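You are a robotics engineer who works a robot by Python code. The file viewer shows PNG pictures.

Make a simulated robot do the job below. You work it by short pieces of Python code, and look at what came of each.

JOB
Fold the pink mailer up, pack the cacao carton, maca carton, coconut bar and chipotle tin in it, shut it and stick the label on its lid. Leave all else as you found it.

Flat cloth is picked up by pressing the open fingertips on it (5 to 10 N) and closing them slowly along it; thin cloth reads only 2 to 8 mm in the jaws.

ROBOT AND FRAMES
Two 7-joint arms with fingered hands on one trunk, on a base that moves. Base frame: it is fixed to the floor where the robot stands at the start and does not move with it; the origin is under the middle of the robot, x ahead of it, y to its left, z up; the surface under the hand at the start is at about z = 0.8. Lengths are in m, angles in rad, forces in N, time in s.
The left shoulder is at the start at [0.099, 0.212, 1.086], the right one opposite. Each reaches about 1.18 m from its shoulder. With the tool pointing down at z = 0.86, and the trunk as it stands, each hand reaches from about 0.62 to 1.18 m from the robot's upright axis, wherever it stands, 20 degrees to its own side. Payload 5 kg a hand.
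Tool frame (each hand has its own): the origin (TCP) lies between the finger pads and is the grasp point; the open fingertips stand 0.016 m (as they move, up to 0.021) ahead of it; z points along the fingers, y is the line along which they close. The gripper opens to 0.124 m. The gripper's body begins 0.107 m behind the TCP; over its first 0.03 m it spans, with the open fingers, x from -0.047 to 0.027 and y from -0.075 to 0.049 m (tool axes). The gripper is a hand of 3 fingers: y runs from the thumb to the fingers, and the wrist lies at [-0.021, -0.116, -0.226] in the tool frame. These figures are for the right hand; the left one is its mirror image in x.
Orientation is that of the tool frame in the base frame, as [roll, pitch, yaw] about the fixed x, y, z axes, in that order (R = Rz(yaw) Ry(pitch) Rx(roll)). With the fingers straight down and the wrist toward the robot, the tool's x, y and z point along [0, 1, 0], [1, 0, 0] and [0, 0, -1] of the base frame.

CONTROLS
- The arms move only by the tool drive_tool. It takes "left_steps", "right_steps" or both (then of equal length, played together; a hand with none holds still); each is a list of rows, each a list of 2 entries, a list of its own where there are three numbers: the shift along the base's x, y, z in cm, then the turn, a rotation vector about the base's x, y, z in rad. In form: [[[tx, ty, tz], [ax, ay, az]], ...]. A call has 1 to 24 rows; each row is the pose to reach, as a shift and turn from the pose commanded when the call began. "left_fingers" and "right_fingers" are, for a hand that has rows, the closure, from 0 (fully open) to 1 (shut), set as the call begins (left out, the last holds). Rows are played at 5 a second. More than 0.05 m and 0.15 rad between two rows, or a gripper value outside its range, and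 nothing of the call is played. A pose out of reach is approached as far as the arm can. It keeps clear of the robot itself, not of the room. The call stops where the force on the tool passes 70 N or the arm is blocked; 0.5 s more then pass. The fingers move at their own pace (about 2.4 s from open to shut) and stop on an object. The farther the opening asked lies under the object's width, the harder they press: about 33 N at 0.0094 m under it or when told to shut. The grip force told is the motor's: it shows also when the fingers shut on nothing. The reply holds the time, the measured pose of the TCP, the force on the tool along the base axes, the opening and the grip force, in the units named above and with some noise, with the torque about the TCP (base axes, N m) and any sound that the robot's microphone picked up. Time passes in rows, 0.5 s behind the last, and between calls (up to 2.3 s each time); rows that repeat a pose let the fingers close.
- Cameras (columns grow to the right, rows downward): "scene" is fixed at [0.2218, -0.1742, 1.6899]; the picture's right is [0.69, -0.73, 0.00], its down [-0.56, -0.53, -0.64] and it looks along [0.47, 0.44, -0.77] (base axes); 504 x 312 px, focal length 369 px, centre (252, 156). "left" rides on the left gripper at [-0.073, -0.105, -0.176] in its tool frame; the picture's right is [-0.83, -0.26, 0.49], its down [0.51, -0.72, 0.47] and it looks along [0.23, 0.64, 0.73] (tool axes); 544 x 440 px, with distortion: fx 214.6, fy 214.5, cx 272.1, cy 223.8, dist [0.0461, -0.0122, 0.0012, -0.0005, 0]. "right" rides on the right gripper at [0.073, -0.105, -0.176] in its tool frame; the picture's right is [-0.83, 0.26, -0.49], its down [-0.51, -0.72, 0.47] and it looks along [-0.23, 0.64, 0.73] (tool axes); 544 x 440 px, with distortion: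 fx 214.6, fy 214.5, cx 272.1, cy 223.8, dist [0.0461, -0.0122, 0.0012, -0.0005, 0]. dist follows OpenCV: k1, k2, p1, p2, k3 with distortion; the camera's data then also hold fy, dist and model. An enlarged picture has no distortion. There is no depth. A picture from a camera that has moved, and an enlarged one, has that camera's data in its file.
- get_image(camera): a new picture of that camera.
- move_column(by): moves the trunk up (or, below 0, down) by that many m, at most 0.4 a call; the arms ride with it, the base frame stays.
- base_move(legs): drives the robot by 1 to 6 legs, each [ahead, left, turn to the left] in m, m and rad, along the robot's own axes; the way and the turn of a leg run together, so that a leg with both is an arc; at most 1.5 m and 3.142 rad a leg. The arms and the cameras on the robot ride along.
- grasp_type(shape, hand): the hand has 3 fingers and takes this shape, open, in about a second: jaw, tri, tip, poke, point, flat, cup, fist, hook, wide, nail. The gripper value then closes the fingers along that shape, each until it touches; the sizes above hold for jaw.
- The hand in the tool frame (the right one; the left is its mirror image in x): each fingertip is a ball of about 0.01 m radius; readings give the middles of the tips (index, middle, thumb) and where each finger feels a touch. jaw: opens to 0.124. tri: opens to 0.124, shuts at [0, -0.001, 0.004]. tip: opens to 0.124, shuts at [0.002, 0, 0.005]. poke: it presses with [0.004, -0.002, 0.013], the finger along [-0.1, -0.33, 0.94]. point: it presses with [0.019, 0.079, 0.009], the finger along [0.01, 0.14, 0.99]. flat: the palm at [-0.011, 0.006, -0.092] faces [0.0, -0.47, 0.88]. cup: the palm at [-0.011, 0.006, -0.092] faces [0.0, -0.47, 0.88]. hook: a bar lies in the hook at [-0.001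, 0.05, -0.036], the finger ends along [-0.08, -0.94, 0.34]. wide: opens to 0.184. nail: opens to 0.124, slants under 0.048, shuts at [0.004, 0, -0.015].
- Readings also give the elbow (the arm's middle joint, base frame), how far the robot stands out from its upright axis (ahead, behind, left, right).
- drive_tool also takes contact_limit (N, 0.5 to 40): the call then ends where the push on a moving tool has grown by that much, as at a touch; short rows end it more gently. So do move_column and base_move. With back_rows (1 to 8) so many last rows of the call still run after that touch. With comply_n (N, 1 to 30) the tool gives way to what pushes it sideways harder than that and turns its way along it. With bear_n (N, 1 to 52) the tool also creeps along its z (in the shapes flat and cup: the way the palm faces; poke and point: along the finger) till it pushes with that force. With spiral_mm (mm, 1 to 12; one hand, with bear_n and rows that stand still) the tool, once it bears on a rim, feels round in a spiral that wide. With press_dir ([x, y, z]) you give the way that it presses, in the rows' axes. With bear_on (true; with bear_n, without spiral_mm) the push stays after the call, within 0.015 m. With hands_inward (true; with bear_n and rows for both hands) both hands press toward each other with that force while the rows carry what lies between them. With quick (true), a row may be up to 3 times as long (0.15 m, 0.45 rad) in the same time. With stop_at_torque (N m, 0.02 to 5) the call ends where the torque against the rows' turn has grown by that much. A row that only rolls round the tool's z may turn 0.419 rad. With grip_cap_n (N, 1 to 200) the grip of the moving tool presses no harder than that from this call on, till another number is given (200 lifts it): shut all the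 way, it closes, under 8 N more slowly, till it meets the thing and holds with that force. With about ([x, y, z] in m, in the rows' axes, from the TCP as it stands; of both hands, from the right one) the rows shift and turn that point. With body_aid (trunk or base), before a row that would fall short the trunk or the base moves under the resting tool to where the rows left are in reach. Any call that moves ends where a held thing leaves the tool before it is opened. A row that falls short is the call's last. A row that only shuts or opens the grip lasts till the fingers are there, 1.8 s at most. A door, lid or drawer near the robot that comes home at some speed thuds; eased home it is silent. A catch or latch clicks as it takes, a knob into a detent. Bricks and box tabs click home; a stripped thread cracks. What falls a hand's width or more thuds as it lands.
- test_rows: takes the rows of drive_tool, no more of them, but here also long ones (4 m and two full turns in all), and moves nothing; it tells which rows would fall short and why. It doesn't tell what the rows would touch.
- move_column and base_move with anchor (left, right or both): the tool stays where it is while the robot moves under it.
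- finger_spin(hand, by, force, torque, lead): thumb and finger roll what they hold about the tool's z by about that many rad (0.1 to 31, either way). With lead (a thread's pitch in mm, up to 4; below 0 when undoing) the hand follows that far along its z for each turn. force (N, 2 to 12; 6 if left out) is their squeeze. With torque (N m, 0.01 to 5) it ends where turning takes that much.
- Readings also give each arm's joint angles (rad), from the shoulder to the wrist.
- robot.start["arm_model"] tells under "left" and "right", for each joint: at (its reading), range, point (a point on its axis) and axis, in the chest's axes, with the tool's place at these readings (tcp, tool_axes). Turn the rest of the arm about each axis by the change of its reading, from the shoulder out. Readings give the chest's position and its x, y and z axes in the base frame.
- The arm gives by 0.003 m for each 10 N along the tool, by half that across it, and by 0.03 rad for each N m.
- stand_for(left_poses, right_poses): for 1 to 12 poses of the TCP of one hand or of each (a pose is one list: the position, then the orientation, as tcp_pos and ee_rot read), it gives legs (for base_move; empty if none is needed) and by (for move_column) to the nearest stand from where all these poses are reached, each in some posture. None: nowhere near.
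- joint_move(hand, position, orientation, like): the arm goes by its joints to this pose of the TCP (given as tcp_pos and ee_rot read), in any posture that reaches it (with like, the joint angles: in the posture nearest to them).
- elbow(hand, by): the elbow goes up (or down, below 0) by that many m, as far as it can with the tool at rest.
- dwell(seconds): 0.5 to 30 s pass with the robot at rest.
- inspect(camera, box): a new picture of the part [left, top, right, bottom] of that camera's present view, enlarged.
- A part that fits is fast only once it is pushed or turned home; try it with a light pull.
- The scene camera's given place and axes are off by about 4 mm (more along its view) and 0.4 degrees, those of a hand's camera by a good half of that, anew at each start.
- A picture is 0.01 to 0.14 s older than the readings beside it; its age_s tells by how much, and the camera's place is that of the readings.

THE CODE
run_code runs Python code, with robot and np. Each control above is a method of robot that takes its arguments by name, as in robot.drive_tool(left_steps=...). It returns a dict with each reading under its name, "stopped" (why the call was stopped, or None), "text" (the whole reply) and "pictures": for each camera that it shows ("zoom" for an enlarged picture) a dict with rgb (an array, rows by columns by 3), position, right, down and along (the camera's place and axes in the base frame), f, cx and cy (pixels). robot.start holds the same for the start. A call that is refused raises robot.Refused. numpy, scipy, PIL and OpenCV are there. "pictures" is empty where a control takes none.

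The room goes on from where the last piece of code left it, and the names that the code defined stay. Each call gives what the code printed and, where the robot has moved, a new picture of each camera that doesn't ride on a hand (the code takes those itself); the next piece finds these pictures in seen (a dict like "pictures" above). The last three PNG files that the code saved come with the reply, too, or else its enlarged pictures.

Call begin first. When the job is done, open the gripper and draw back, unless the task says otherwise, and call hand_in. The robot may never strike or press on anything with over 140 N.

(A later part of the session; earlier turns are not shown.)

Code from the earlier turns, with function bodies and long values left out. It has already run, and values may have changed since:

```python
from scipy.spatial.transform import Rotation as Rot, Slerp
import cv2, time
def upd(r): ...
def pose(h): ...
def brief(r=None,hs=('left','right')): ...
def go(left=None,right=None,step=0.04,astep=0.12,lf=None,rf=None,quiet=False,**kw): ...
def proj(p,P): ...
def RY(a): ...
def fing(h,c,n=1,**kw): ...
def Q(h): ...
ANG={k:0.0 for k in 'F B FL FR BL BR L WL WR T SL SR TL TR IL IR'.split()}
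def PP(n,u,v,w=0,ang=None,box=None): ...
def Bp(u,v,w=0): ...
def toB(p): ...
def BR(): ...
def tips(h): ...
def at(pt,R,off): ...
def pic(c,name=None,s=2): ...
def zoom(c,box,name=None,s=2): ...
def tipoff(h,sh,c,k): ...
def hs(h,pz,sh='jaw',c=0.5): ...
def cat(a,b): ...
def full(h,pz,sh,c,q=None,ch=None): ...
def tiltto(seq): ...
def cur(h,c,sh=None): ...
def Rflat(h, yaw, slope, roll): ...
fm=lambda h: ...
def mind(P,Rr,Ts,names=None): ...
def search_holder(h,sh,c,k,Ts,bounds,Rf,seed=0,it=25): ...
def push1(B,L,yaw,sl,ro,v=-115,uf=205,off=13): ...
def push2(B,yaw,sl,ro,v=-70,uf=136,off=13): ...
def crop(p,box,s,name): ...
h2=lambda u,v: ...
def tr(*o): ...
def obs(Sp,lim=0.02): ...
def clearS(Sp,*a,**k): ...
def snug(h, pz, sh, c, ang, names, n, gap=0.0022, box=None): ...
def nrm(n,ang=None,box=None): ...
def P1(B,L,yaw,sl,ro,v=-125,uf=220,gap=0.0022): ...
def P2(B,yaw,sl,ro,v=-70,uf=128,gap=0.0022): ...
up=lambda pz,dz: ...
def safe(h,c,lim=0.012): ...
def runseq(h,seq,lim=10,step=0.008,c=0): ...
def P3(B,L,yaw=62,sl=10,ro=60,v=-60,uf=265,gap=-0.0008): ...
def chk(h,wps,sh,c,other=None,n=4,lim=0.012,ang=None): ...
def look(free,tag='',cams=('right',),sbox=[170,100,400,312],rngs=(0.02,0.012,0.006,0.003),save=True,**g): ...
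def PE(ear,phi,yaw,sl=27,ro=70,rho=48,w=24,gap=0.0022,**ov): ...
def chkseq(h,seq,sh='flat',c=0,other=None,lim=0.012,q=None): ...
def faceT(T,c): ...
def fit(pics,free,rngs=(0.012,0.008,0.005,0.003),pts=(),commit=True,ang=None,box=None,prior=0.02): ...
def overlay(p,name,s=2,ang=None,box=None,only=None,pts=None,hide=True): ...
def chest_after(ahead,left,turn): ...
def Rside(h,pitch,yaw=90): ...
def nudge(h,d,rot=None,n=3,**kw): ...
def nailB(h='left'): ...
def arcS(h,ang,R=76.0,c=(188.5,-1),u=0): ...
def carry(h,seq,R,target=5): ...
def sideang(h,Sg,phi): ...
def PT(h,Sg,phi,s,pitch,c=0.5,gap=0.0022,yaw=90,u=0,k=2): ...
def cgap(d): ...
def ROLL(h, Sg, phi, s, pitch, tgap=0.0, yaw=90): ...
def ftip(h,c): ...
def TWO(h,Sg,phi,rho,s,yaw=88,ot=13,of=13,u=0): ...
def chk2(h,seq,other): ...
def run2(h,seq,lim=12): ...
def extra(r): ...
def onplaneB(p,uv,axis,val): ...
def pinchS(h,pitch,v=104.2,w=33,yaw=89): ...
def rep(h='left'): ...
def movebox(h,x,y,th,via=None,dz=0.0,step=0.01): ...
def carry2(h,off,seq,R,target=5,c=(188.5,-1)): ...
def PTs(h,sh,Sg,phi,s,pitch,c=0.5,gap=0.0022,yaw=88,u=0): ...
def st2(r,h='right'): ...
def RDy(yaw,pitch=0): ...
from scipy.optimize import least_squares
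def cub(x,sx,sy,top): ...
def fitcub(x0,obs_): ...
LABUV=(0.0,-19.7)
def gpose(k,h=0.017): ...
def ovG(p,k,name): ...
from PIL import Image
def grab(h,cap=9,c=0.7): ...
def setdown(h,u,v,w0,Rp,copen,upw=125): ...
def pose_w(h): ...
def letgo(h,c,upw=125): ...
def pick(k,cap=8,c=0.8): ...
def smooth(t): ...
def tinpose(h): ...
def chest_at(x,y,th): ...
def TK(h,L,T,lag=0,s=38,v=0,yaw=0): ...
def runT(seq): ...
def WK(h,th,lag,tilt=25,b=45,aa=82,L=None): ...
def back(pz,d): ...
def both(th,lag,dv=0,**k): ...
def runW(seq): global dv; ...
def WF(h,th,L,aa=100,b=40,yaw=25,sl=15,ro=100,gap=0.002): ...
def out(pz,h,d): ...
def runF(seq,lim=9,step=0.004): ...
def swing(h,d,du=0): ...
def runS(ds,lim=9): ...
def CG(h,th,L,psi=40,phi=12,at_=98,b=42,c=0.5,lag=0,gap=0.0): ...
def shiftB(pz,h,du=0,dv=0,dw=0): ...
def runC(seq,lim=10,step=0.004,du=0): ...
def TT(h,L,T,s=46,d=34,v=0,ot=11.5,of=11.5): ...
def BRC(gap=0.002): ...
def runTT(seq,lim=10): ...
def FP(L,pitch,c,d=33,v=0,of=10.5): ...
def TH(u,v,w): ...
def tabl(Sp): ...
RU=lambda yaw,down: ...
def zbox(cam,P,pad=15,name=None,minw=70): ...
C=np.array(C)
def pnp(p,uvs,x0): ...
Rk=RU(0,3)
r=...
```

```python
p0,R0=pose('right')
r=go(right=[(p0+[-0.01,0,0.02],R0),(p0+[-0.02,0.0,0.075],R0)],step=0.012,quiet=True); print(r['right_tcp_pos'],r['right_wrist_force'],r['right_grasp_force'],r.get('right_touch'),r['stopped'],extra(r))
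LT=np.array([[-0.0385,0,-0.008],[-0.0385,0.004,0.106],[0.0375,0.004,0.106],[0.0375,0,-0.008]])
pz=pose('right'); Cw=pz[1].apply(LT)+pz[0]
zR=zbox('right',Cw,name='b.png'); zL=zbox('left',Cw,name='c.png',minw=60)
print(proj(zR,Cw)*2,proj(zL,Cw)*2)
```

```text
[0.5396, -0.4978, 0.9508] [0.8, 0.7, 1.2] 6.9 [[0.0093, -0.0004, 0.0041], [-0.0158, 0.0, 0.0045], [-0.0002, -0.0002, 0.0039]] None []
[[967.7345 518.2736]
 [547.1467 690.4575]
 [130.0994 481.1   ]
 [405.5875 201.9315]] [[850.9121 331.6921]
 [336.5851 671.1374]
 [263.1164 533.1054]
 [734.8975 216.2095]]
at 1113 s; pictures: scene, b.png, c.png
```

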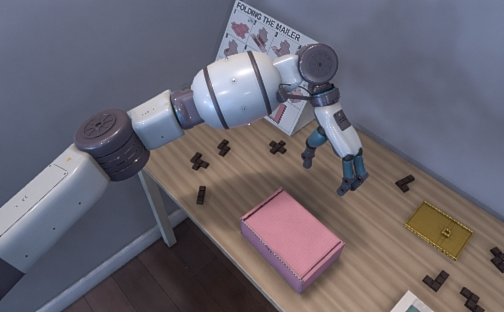

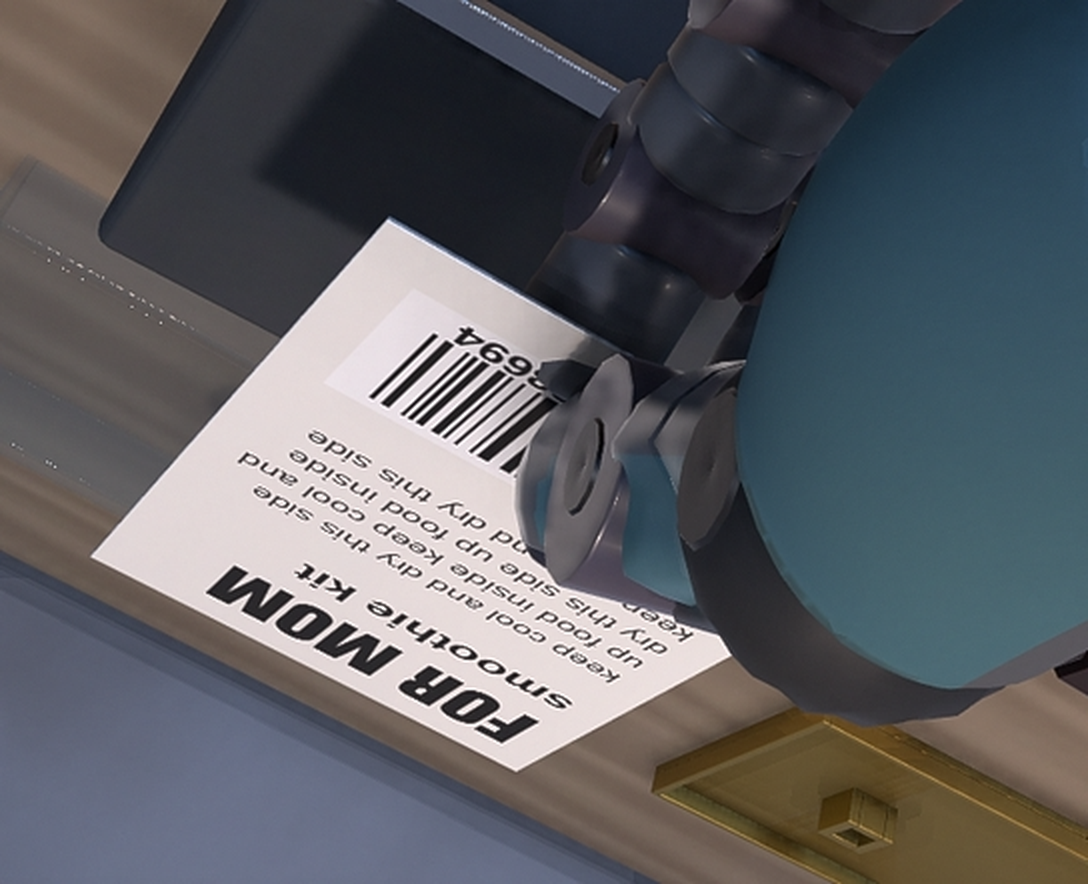

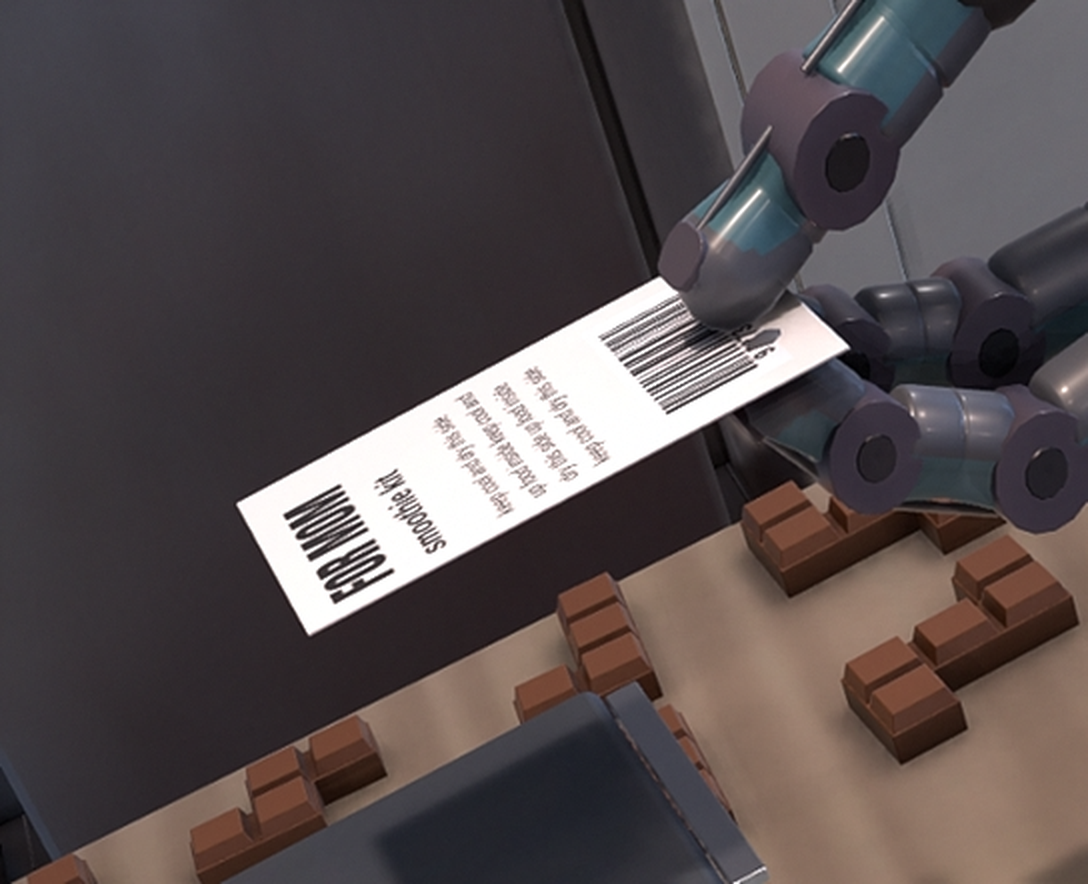

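```python
obj=np.array([[0,38.1,0],[114.3,38.1,0],[114.3,-38.1,0],[0,-38.1,0]])/1000   # label frame: x from barcode end to far end, y left, z up
def labfit(obsl,T0):
    def TT_(x): return T0[0]+x[:3], Rot.from_rotvec(x[3:])*T0[1]
    def res(x):
        p,R=TT_(x); W=R.apply(obj)+p; out=[]
        for pc,d in obsl:
            for k,u in d.items(): out+=list((proj(pc,W[k])[0]-h2(*u))*np.linalg.norm(W[k]-pc['position'])/pc['f']*1000)
        return np.array(out)
    s=least_squares(res,np.zeros(6)); print('  res mm',np.abs(s.fun).max().round(2)); return TT_(s.x)
T0=(pz[0]+[-0.008,0,0],Rot.identity())
oR=(zR,{1:(516,770),2:(91,557),3:(388,220)}); oL=(zL,{0:(850,348),1:(310,635),2:(237,504)})
for o in ([oR],[oL],[oR,oL]):
    p,R=labfit(o,T0); print((pz[1].inv().apply(p-pz[0])*1000).round(1),(pz[1].inv().apply(R.apply(obj)+p-pz[0])*1000).round(1).tolist())
```

```text
res mm 0.0
[-0.4 -0.6 -3.6] [[-38.5, -1.1, -3.8], [-39.1, -8.2, 110.3], [37.1, -7.3, 110.7], [37.7, -0.2, -3.4]]
  res mm 0.0
[-1.2  2.5 -6.3] [[-39.3, 2.0, -6.7], [-40.2, -5.1, 107.4], [36.0, -4.1, 108.1], [36.9, 2.9, -6.0]]
  res mm 2.35
[-0.7  1.  -5.4] [[-38.8, 1.0, -5.7], [-39.9, -6.1, 108.3], [36.3, -6.2, 109.1], [37.4, 0.9, -5.0]]
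at 1113 s; pictures: none, as the robot has not moved
```

```python
ot=np.array([-0.6,0.2,-4.8])/1000; xl=np.array([-0.006,-0.062,0.998]); xl/=np.linalg.norm(xl); yl=np.array([-1,0,-0.006]); yl-=xl*(xl@yl); yl/=np.linalg.norm(yl)
RLT=Rot.from_matrix(np.c_[xl,yl,np.cross(xl,yl)])
ANG.update(F=90,B=90.5,L=91.5,T=90)
ps=[zoom('scene',[230,175,360,300]),pic('left')]
fit(ps,['x','y','th','L'],rngs=(0.005,0.003,0.002))
overlay(ps[0],'a.png'); overlay(ps[1],'b.png')
print([toB(PP('L',s,0,-1.5)).round(1) for s in (150,220,287)])
def LP(th,du=0,dv=0,dw=0,wl=78.6):
    Rl=BR()*RY(th); far=Bp(57.1+du,LABUV[1]+dv,wl+dw); o=far-Rl.apply([0.1143,0,0]); R=Rl*RLT.inv(); return (o-R.apply(ot),R)
for th in (14,16,18,20,22,24):
    pz=LP(th); print(th,toB(pz[0]).round(1),clearS(hs('right',pz,'jaw',1.0),lim=0.01))
```

```text
Traceback (most recent call last):
  File "code214", line 5, in <module>
    fit(ps,['x','y','th','L'],rngs=(0.005,0.003,0.002))
    ~~~^^^^^^^^^^^^^^^^^^^^^^^^^^^^^^^^^^^^^^^^^^^^^^^^
  File "code63", line 22, in fit
    T=allT(*setv(x)); ms=[match(p,faceT(T,p['position']),rg) for p in pics] if rg else []
                                  ~~~~~^^^^^^^^^^^^^^^^^
  File "code63", line 7, in faceT
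    if side<0: M=M.copy(); M[:3,3]=M[:3,3]-M[:3,2]*TH
                                           ~~~~~~~^~~
TypeError: unsupported operand type(s) for *: 'float' and 'function'
at 1113 s; pictures: 1252_zoom.png
```

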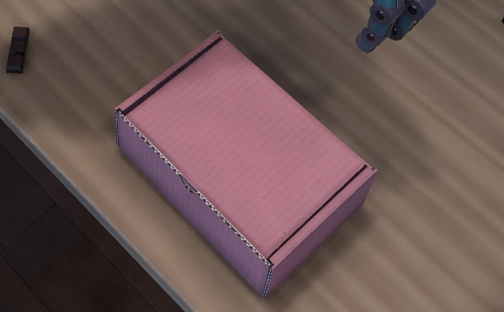

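```python
import linecache,re
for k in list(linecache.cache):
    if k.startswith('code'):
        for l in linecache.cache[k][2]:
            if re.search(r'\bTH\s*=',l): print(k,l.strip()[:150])
THB=TH; TH=0.0015
ps=[zoom('scene',[230,175,360,300]),pic('left')]
fit(ps,['x','y','th','L'],rngs=(0.005,0.003,0.002))
overlay(ps[0],'a.png'); overlay(ps[1],'b.png')
print([toB(PP('L',s,0,-1.5)).round(1) for s in (150,220,287)])
def LP(th,du=0,dv=0,dw=0,wl=78.6):
    Rl=BR()*RY(th); far=Bp(57.1+du,LABUV[1]+dv,wl+dw); o=far-Rl.apply([0.1143,0,0]); R=Rl*RLT.inv(); return (o-R.apply(ot),R)
for th in (14,16,18,20,22,24):
    pz=LP(th); print(th,toB(pz[0]).round(1),clearS(hs('right',pz,'jaw',1.0),lim=0.01))
```

```text
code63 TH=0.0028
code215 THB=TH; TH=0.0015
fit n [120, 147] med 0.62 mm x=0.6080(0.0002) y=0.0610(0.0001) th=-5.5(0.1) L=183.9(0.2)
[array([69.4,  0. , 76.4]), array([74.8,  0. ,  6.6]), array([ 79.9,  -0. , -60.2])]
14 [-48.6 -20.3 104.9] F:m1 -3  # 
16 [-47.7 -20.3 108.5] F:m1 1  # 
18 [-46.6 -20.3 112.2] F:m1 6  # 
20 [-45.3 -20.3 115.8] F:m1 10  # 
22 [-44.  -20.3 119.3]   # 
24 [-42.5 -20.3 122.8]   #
at 1113 s; pictures: a.png, b.png
```

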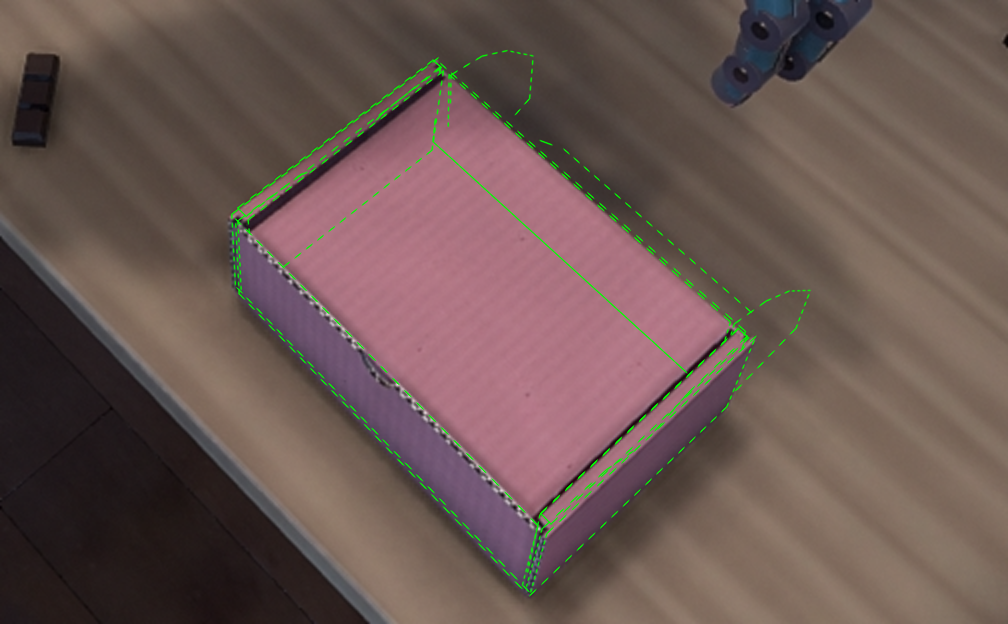

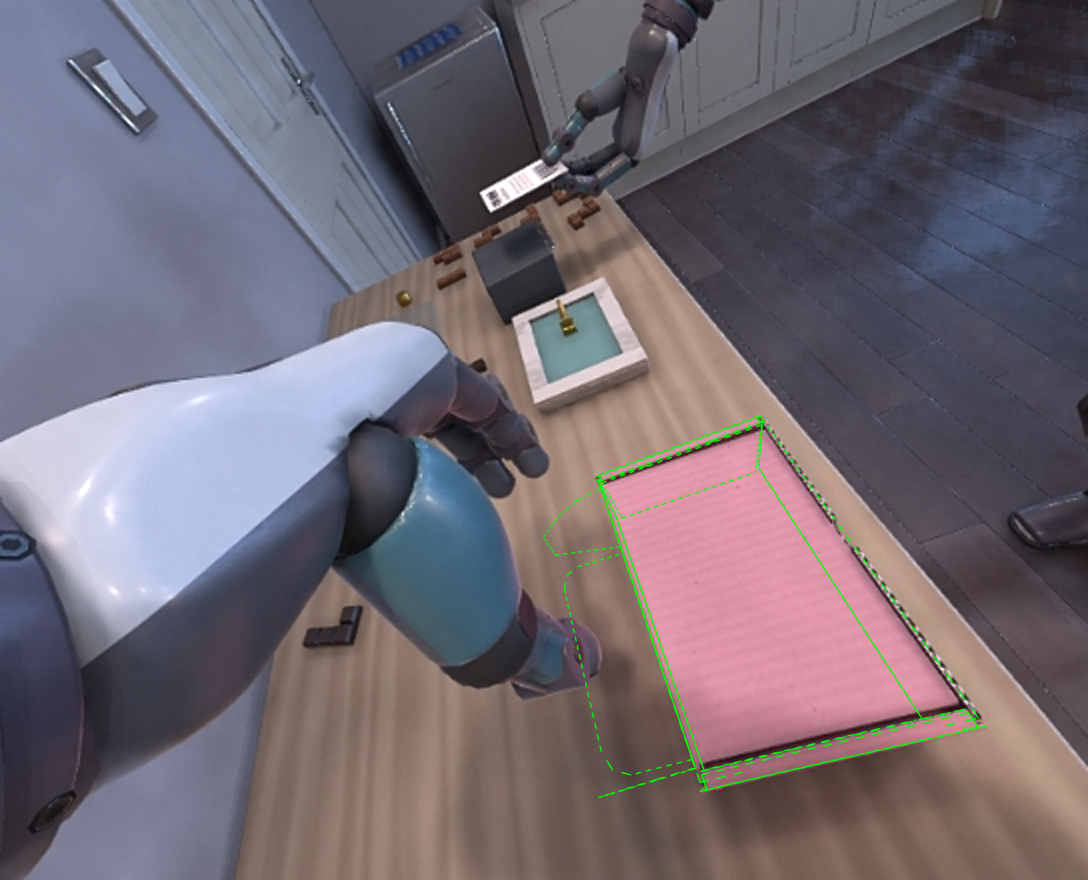

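```python
TH=0.0028
ANG.update(F=90,B=90.5,L=91.0,T=90)
for pp_ in ([ps[0]],[ps[1]],ps):
    fit(pp_,['x','y','th'],rngs=(0.004,0.003,0.002),commit=len(pp_)==2)
overlay(ps[0],'a.png')
print([toB(PP('L',s,0,-2.8)).round(1) for s in (150,220,287)])
zl=zoom('left',[280,190,510,410]); overlay(zl,'b.png')
```

```text
fit n [171] med 0.45 mm x=0.6054(0.0002) y=0.0603(0.0002) th=-5.4(0.2)
fit n [189] med 0.17 mm x=0.6083(0.0001) y=0.0613(0.0001) th=-5.4(0.1)
fit n [173, 189] med 0.75 mm x=0.6079(0.0001) y=0.0612(0.0001) th=-5.4(0.1)
[array([69.8, -0. , 80.3]), array([-0.2,  0. , 78.4]), array([-67.2,   0. ,  76.7])]
at 1113 s; pictures: a.png, b.png
```

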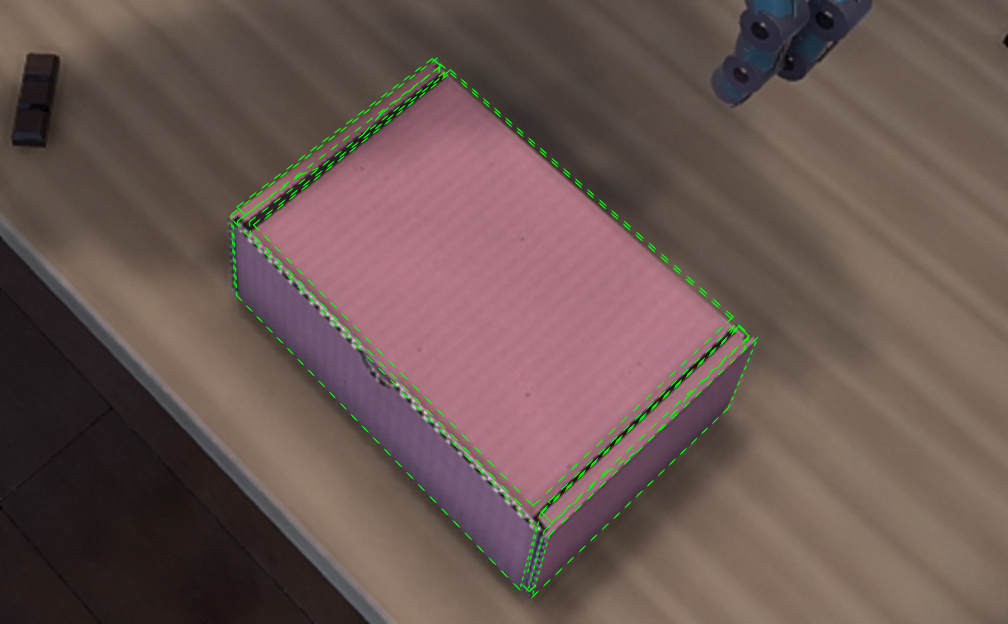

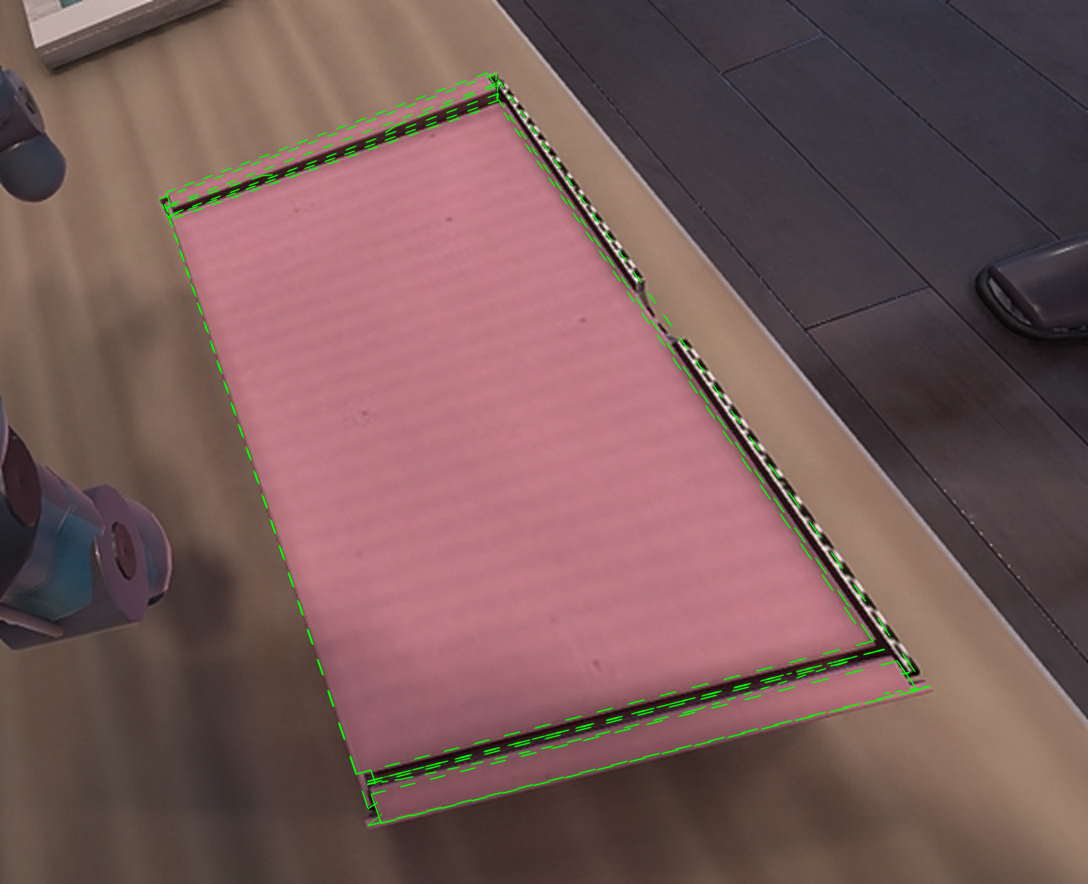

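```python
Rlf=BR()*RY(-3)*RDy(-90,-3)
io=tipoff('left','jaw',0.5,0)
def LI(u,v,w): return at(Bp(u,v,w),Rlf,io)
lz=LI(50,-20,79.6+13.4)
print([toB(lz[1].apply(tipoff('left','jaw',0.5,k))+lz[0]).round(1) for k in range(3)])
p0,R0=pose('right')
hov=LP(18,dw=22,wl=79.8)
W=[(p0+[-0.01,0.03,0.04],R0),(np.array([0.53,-0.2,0.995]),RU(-3,12)),(hov[0]+[0,0,0.04],hov[1]),hov]
chk('right',W+[LP(18,wl=79.8)],'jaw',1.0,other=cur('left',0.35),n=2,lim=0.02)
q=Q('right')
for w in W+[LP(18,wl=79.8)]: Sr,q=full('right',w,'jaw',1.0,q); print(q.round(2))
chk('left',[LI(70,-20,150),lz],'jaw',0.5,other=Sr,n=2,lim=0.02)
```

```text
[array([ 50., -20.,  93.]), array([ 72.9, -19.4,  94.2]), array([57.6, 62. , 99.2])]
[ -22. -546.  168.] hands mT-m0 477  #  m0.47
[ -28. -531.  188.] hands mT-m0 462  #  m0.44
[ -41. -399.  190.] hands mT-i1 340  #  m0.30
[ -53. -266.  192.] hands mT-iT 229  #  m0.27
[ -50. -143.  184.] hands mT-iT 144  #  m0.25
[-47. -20. 175.] hands tT-iT 118  #  m0.16
[-47. -20. 155.] hands tT-iT 123  #  m0.18
[-47. -20. 135.] hands tT-iT 130  #  m0.20
[-47. -20. 124.] F:m1 17 | hands tT-iT 135  #  m0.21
[-47. -20. 113.] F:m1 7 | L:m1 12 | T:m1 12 | hands tT-iT 141  #  m0.22
[ 1.79  1.45 -1.08  2.07  1.1  -0.91 -2.5 ]
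[ 1.91  0.93 -1.09  2.24  0.93 -1.58 -2.03]
[ 2.    0.34 -1.2   1.96  0.94 -1.86 -1.77]
[ 1.96  0.35 -1.24  1.97  0.89 -1.82 -1.76]
[ 1.93  0.36 -1.26  1.97  0.86 -1.8  -1.76]
[ 87.  10. 184.] hands iT-tT 114  #  m0.54
[ 78.  20. 157.] hands iT-tT 94  #  m0.64
[ 68.  20. 129.] hands i2-tT 80  #  m0.68
[ 58.  20. 100.] B:mT 6 | L:iT 5 | hands i1-tT 68  #  m0.72
at 1113 s; pictures: none, as the robot has not moved
```

```python
r=go(right=W,step=0.025,astep=0.06,quiet=True); st2(r); print(r.get('right_touch'))
pz=pose('right'); Cw=pz[1].apply(RLT.apply(obj)+ot)+pz[0]
TG=np.array([Bp(-57.1,LABUV[1]+38.1,77),Bp(57.1,LABUV[1]+38.1,80),Bp(57.1,LABUV[1]-38.1,80),Bp(-57.1,LABUV[1]-38.1,77)])
def draw(p,name,polys):
    im=cv2.resize(p['rgb'],None,fx=2,fy=2,interpolation=cv2.INTER_CUBIC).copy()
    for P_,col in polys:
        uv=(proj(p,P_)+0.25)*2; cv2.polylines(im,[np.round(uv*8).astype(np.int32)],True,col,1,cv2.LINE_AA,3)
    Image.fromarray(im).save(name)
from PIL import Image
BX=np.array([Bp(a,b,80) for a in (-72,72) for b in (-108,108)])
zR=zbox('right',np.r_[Cw,TG],pad=40); zL=zbox('left',np.r_[Cw,BX]); zS=zoom('scene',[230,175,360,300])
for p,n in ((zR,'a.png'),(zL,'b.png'),(zS,'c.png')): draw(p,n,[(Cw,(0,200,255)),(TG,(0,255,0))])
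```

```text
t 1119.1 w 0.0003 g 7.2 F [ 0.1 -0.2  0.3] [-46.1 -20.3 136.2] None []
[[0.0084, -0.0003, 0.0035], [-0.0147, -0.0001, 0.0037], [0.0, 0.0001, 0.0036]]
at 1119 s; pictures: scene, a.png, b.png, c.png
```

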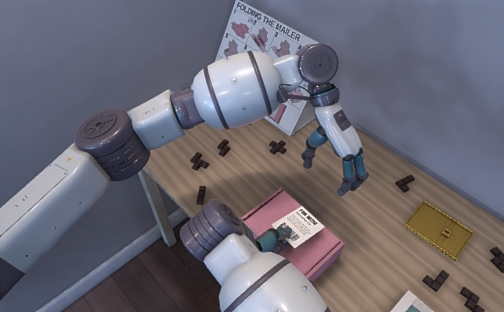

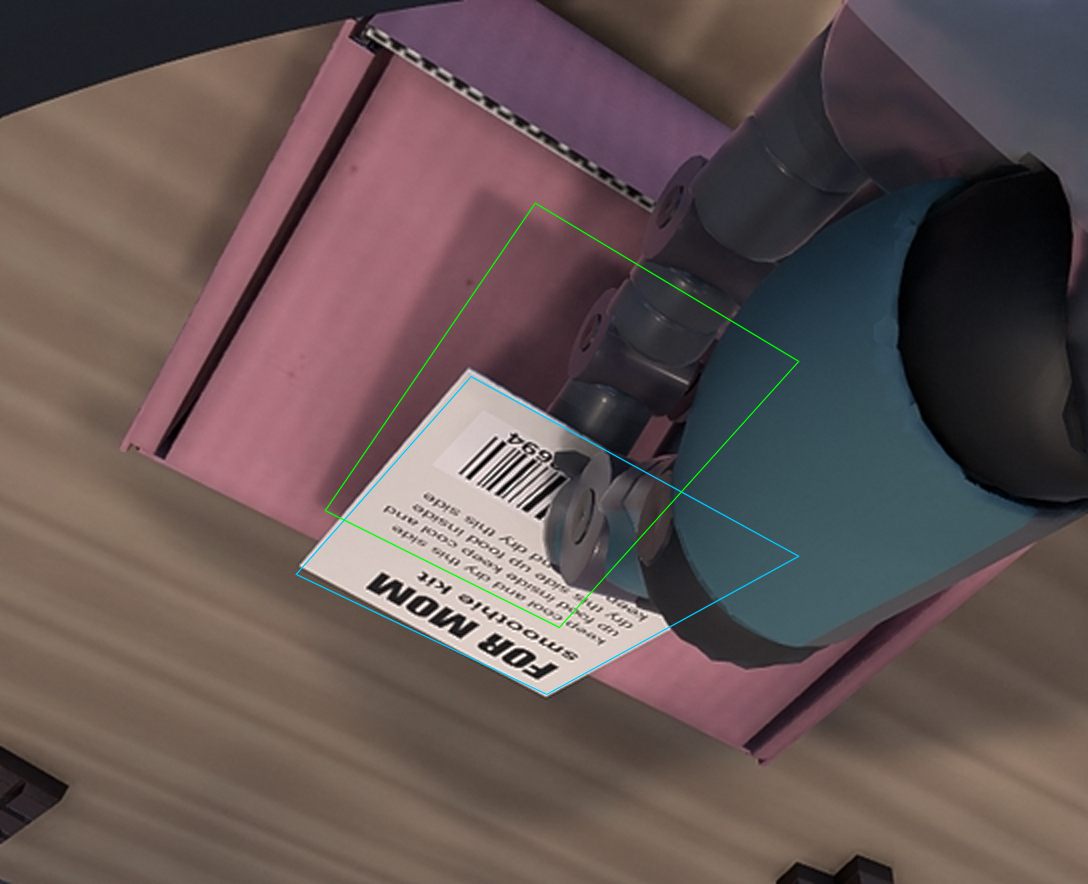

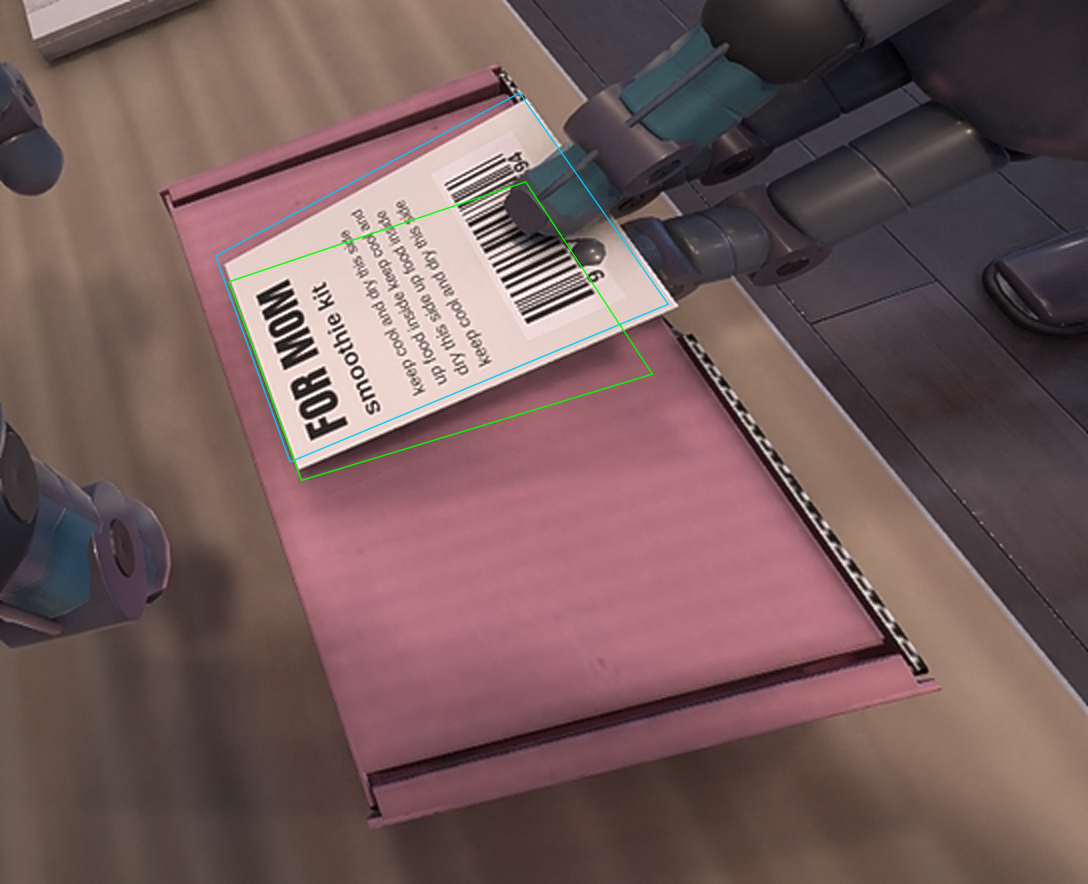

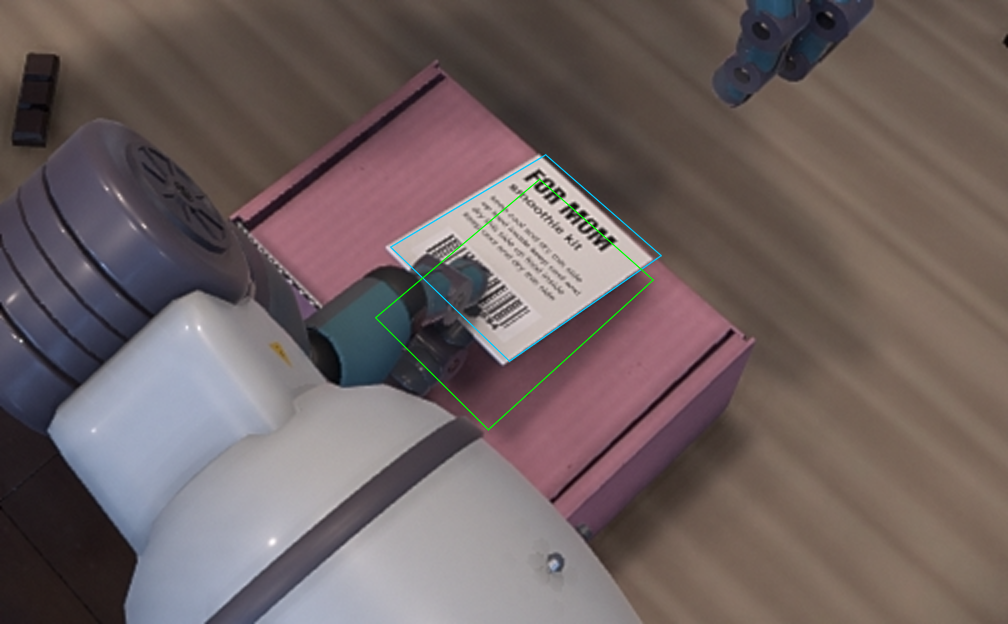

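```python
r=go(right=LP(18,du=1,dv=-0.5,dw=3,wl=79.8),step=0.004,contact_limit=2,quiet=True); st2(r)
def see(tag=''):
    global zR,zL,zS,Cw
    pz=pose('right'); Cw=pz[1].apply(RLT.apply(obj)+ot)+pz[0]
    zR=zbox('right',TG,pad=45); zL=zbox('left',TG,pad=25); zS=zoom('scene',[255,195,345,275])
    for p,n in ((zR,'a.png'),(zL,'b.png'),(zS,'c.png')): draw(p,n,[(TG,(0,255,0))])
see()
```

```text
t 1120.6 w 0.0003 g 7.0 F [0.5 0.3 0.6] [-45.8 -19.9 115.7] None []
at 1121 s; pictures: scene, a.png, b.png, c.png
```

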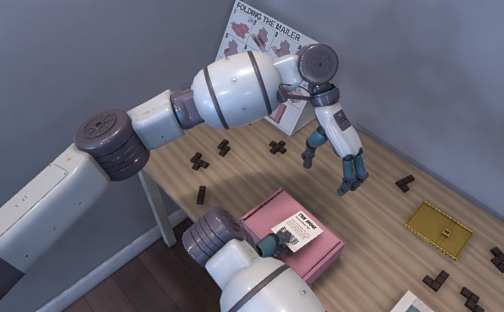

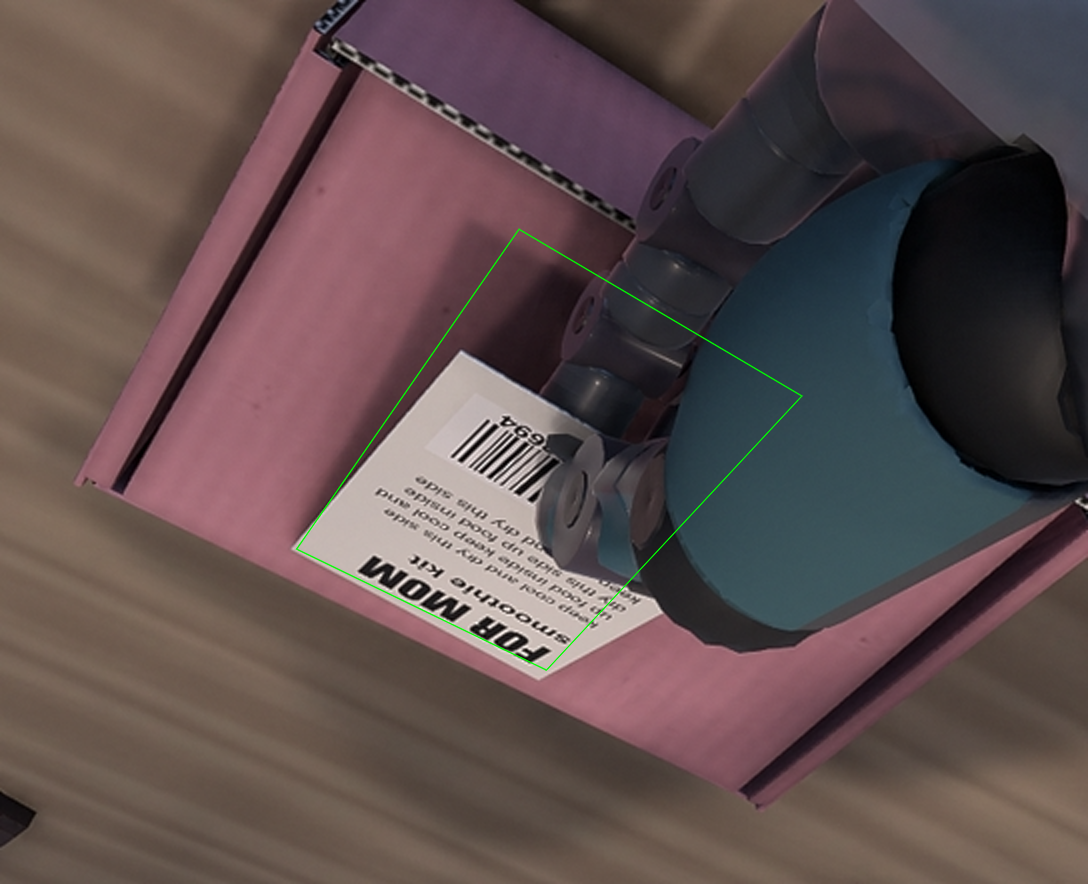

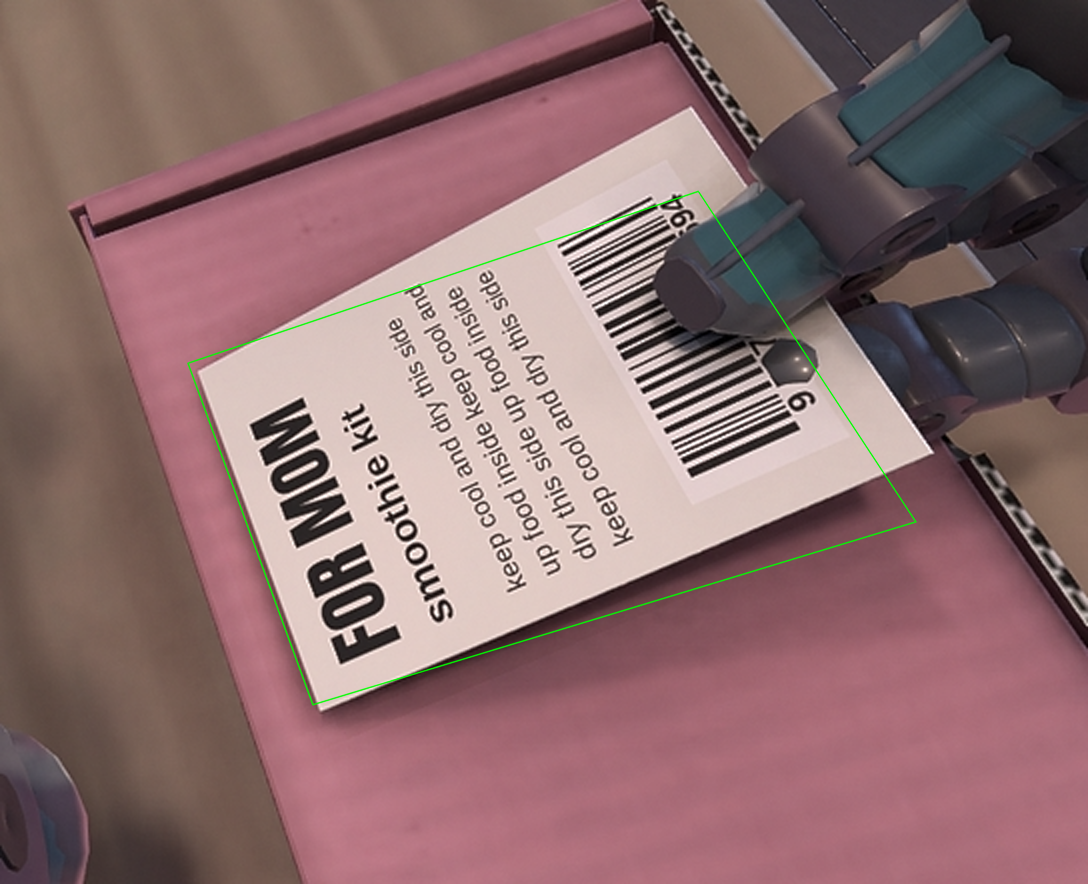

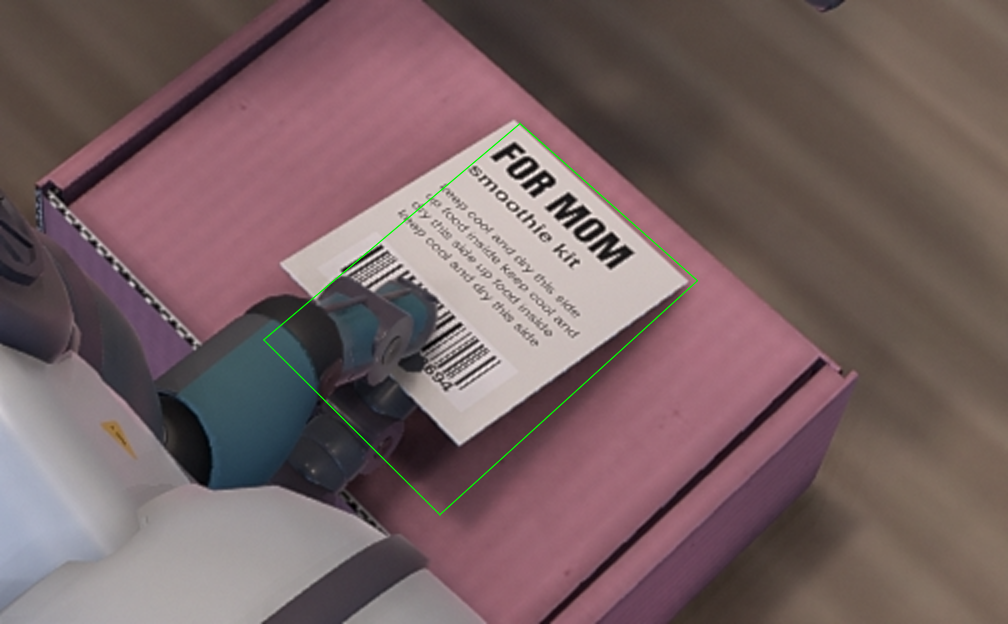

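```python
r=go(right=LP(18,du=1.3,dv=-1.8,dw=-0.8,wl=79.8),step=0.002,contact_limit=2,quiet=True); st2(r); print(r.get('right_touch'))
r=go(left=[LI(70,-20,150),LI(50,-20,102)],lf=0.5,step=0.02,quiet=True); st2(r,'left'); print(np.round([toB(t) for t in tips('left')],1))
see()
```

```text
t 1121.3 w 0.0004 g 7.5 F [-0.1  0.5 -0.2] [-45.8 -22.9 113.9] None []
[[0.009, 0.0005, 0.0031], [-0.0148, 0.0001, 0.0035], [-0.0003, 0.0005, 0.0042]]
t 1123.2 w 0.0619 g 0.2 F [ 0.1  0.8 -0.7] [ 56.4  20.9 107.9] None []
[[ 49.3 -19.6  99.8]
 [ 71.8 -19.7 102.4]
 [ 56.2  62.4 106. ]]
at 1123 s; pictures: scene, a.png, b.png, c.png
```

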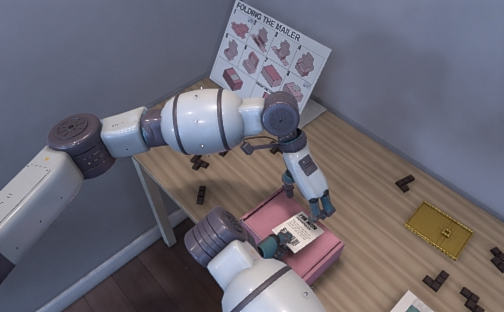

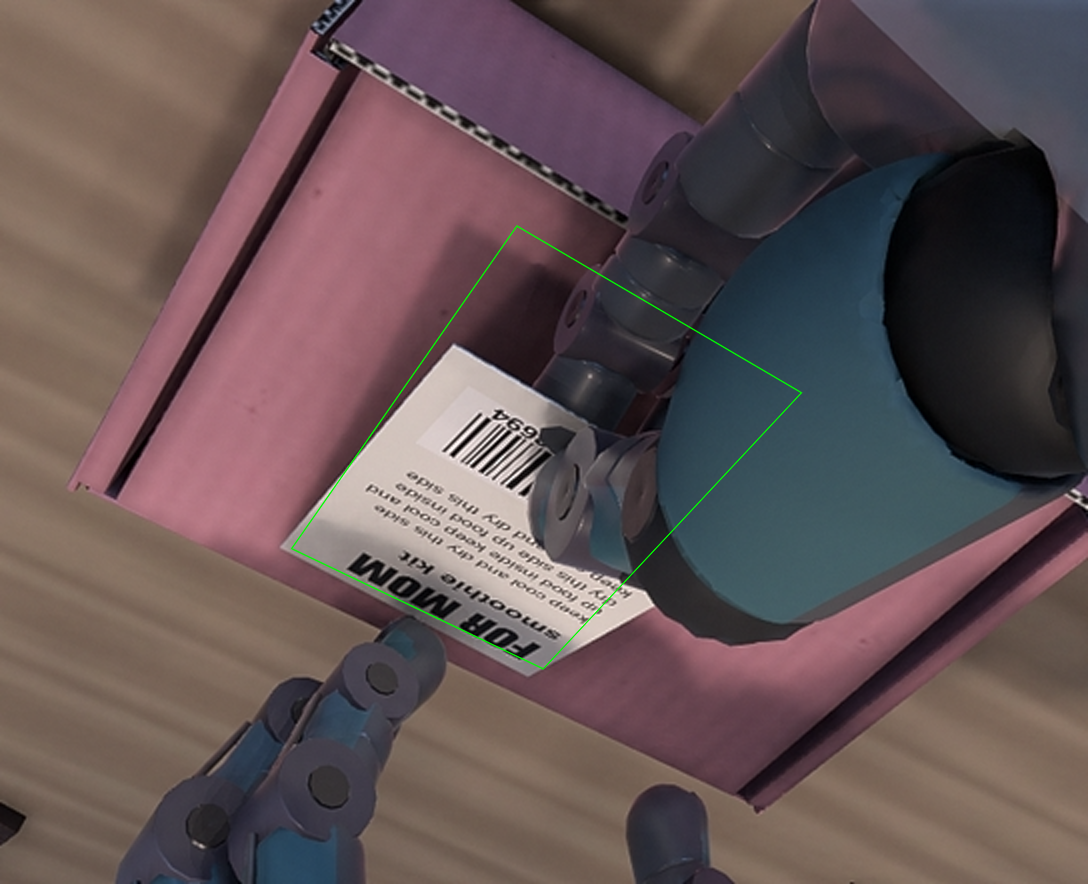

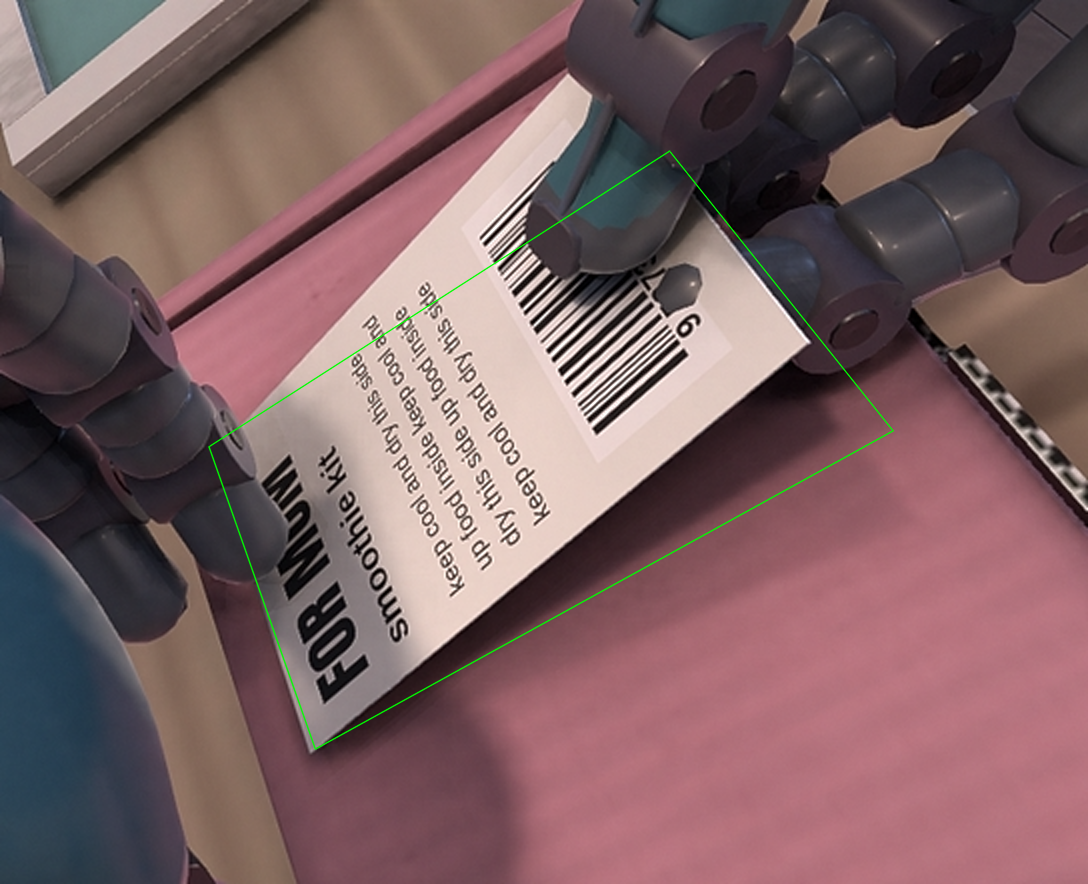

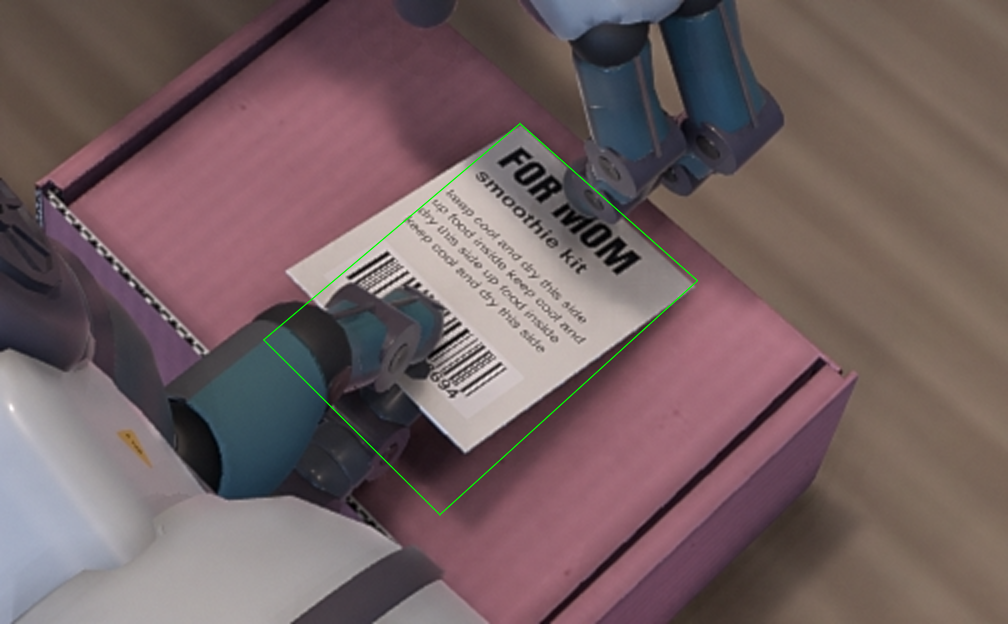

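```python
for w in (97,95,93.5,92,91,90):
    r=go(left=LI(49.5,-20,w),step=0.002,contact_limit=1.5,quiet=True); st=r['stopped']
    r=upd(robot.dwell(seconds=0.6))
    print(w,st,np.round(toB(tips('left')[0]),1),r['left_wrist_force'],r.get('left_touch'),r['right_wrist_force'],extra(r))
    if st or r['left_wrist_force'][2]>0.9: break
see()
```

```text
97 None [ 50.4 -20.7  97.9] [0.5, -0.6, -0.7] None [-0.4, -0.1, 0.2] []
95 None [ 50.  -21.7  93.9] [-0.2, -0.3, -0.5] None [-0.5, 0.3, 0.0] []
93.5 stopped in row 1 (left hand): the force on the tool changed by as much as was asked; the commanded pose now lies on the row's line, as far along as the tool got [ 50.2 -17.2  95.3] [1.2, -0.4, 1.0] [[-0.013, 0.0433, 0.016], None, None] [-0.2, -0.7, -0.5] []
at 1127 s; pictures: scene, a.png, b.png, c.png
```

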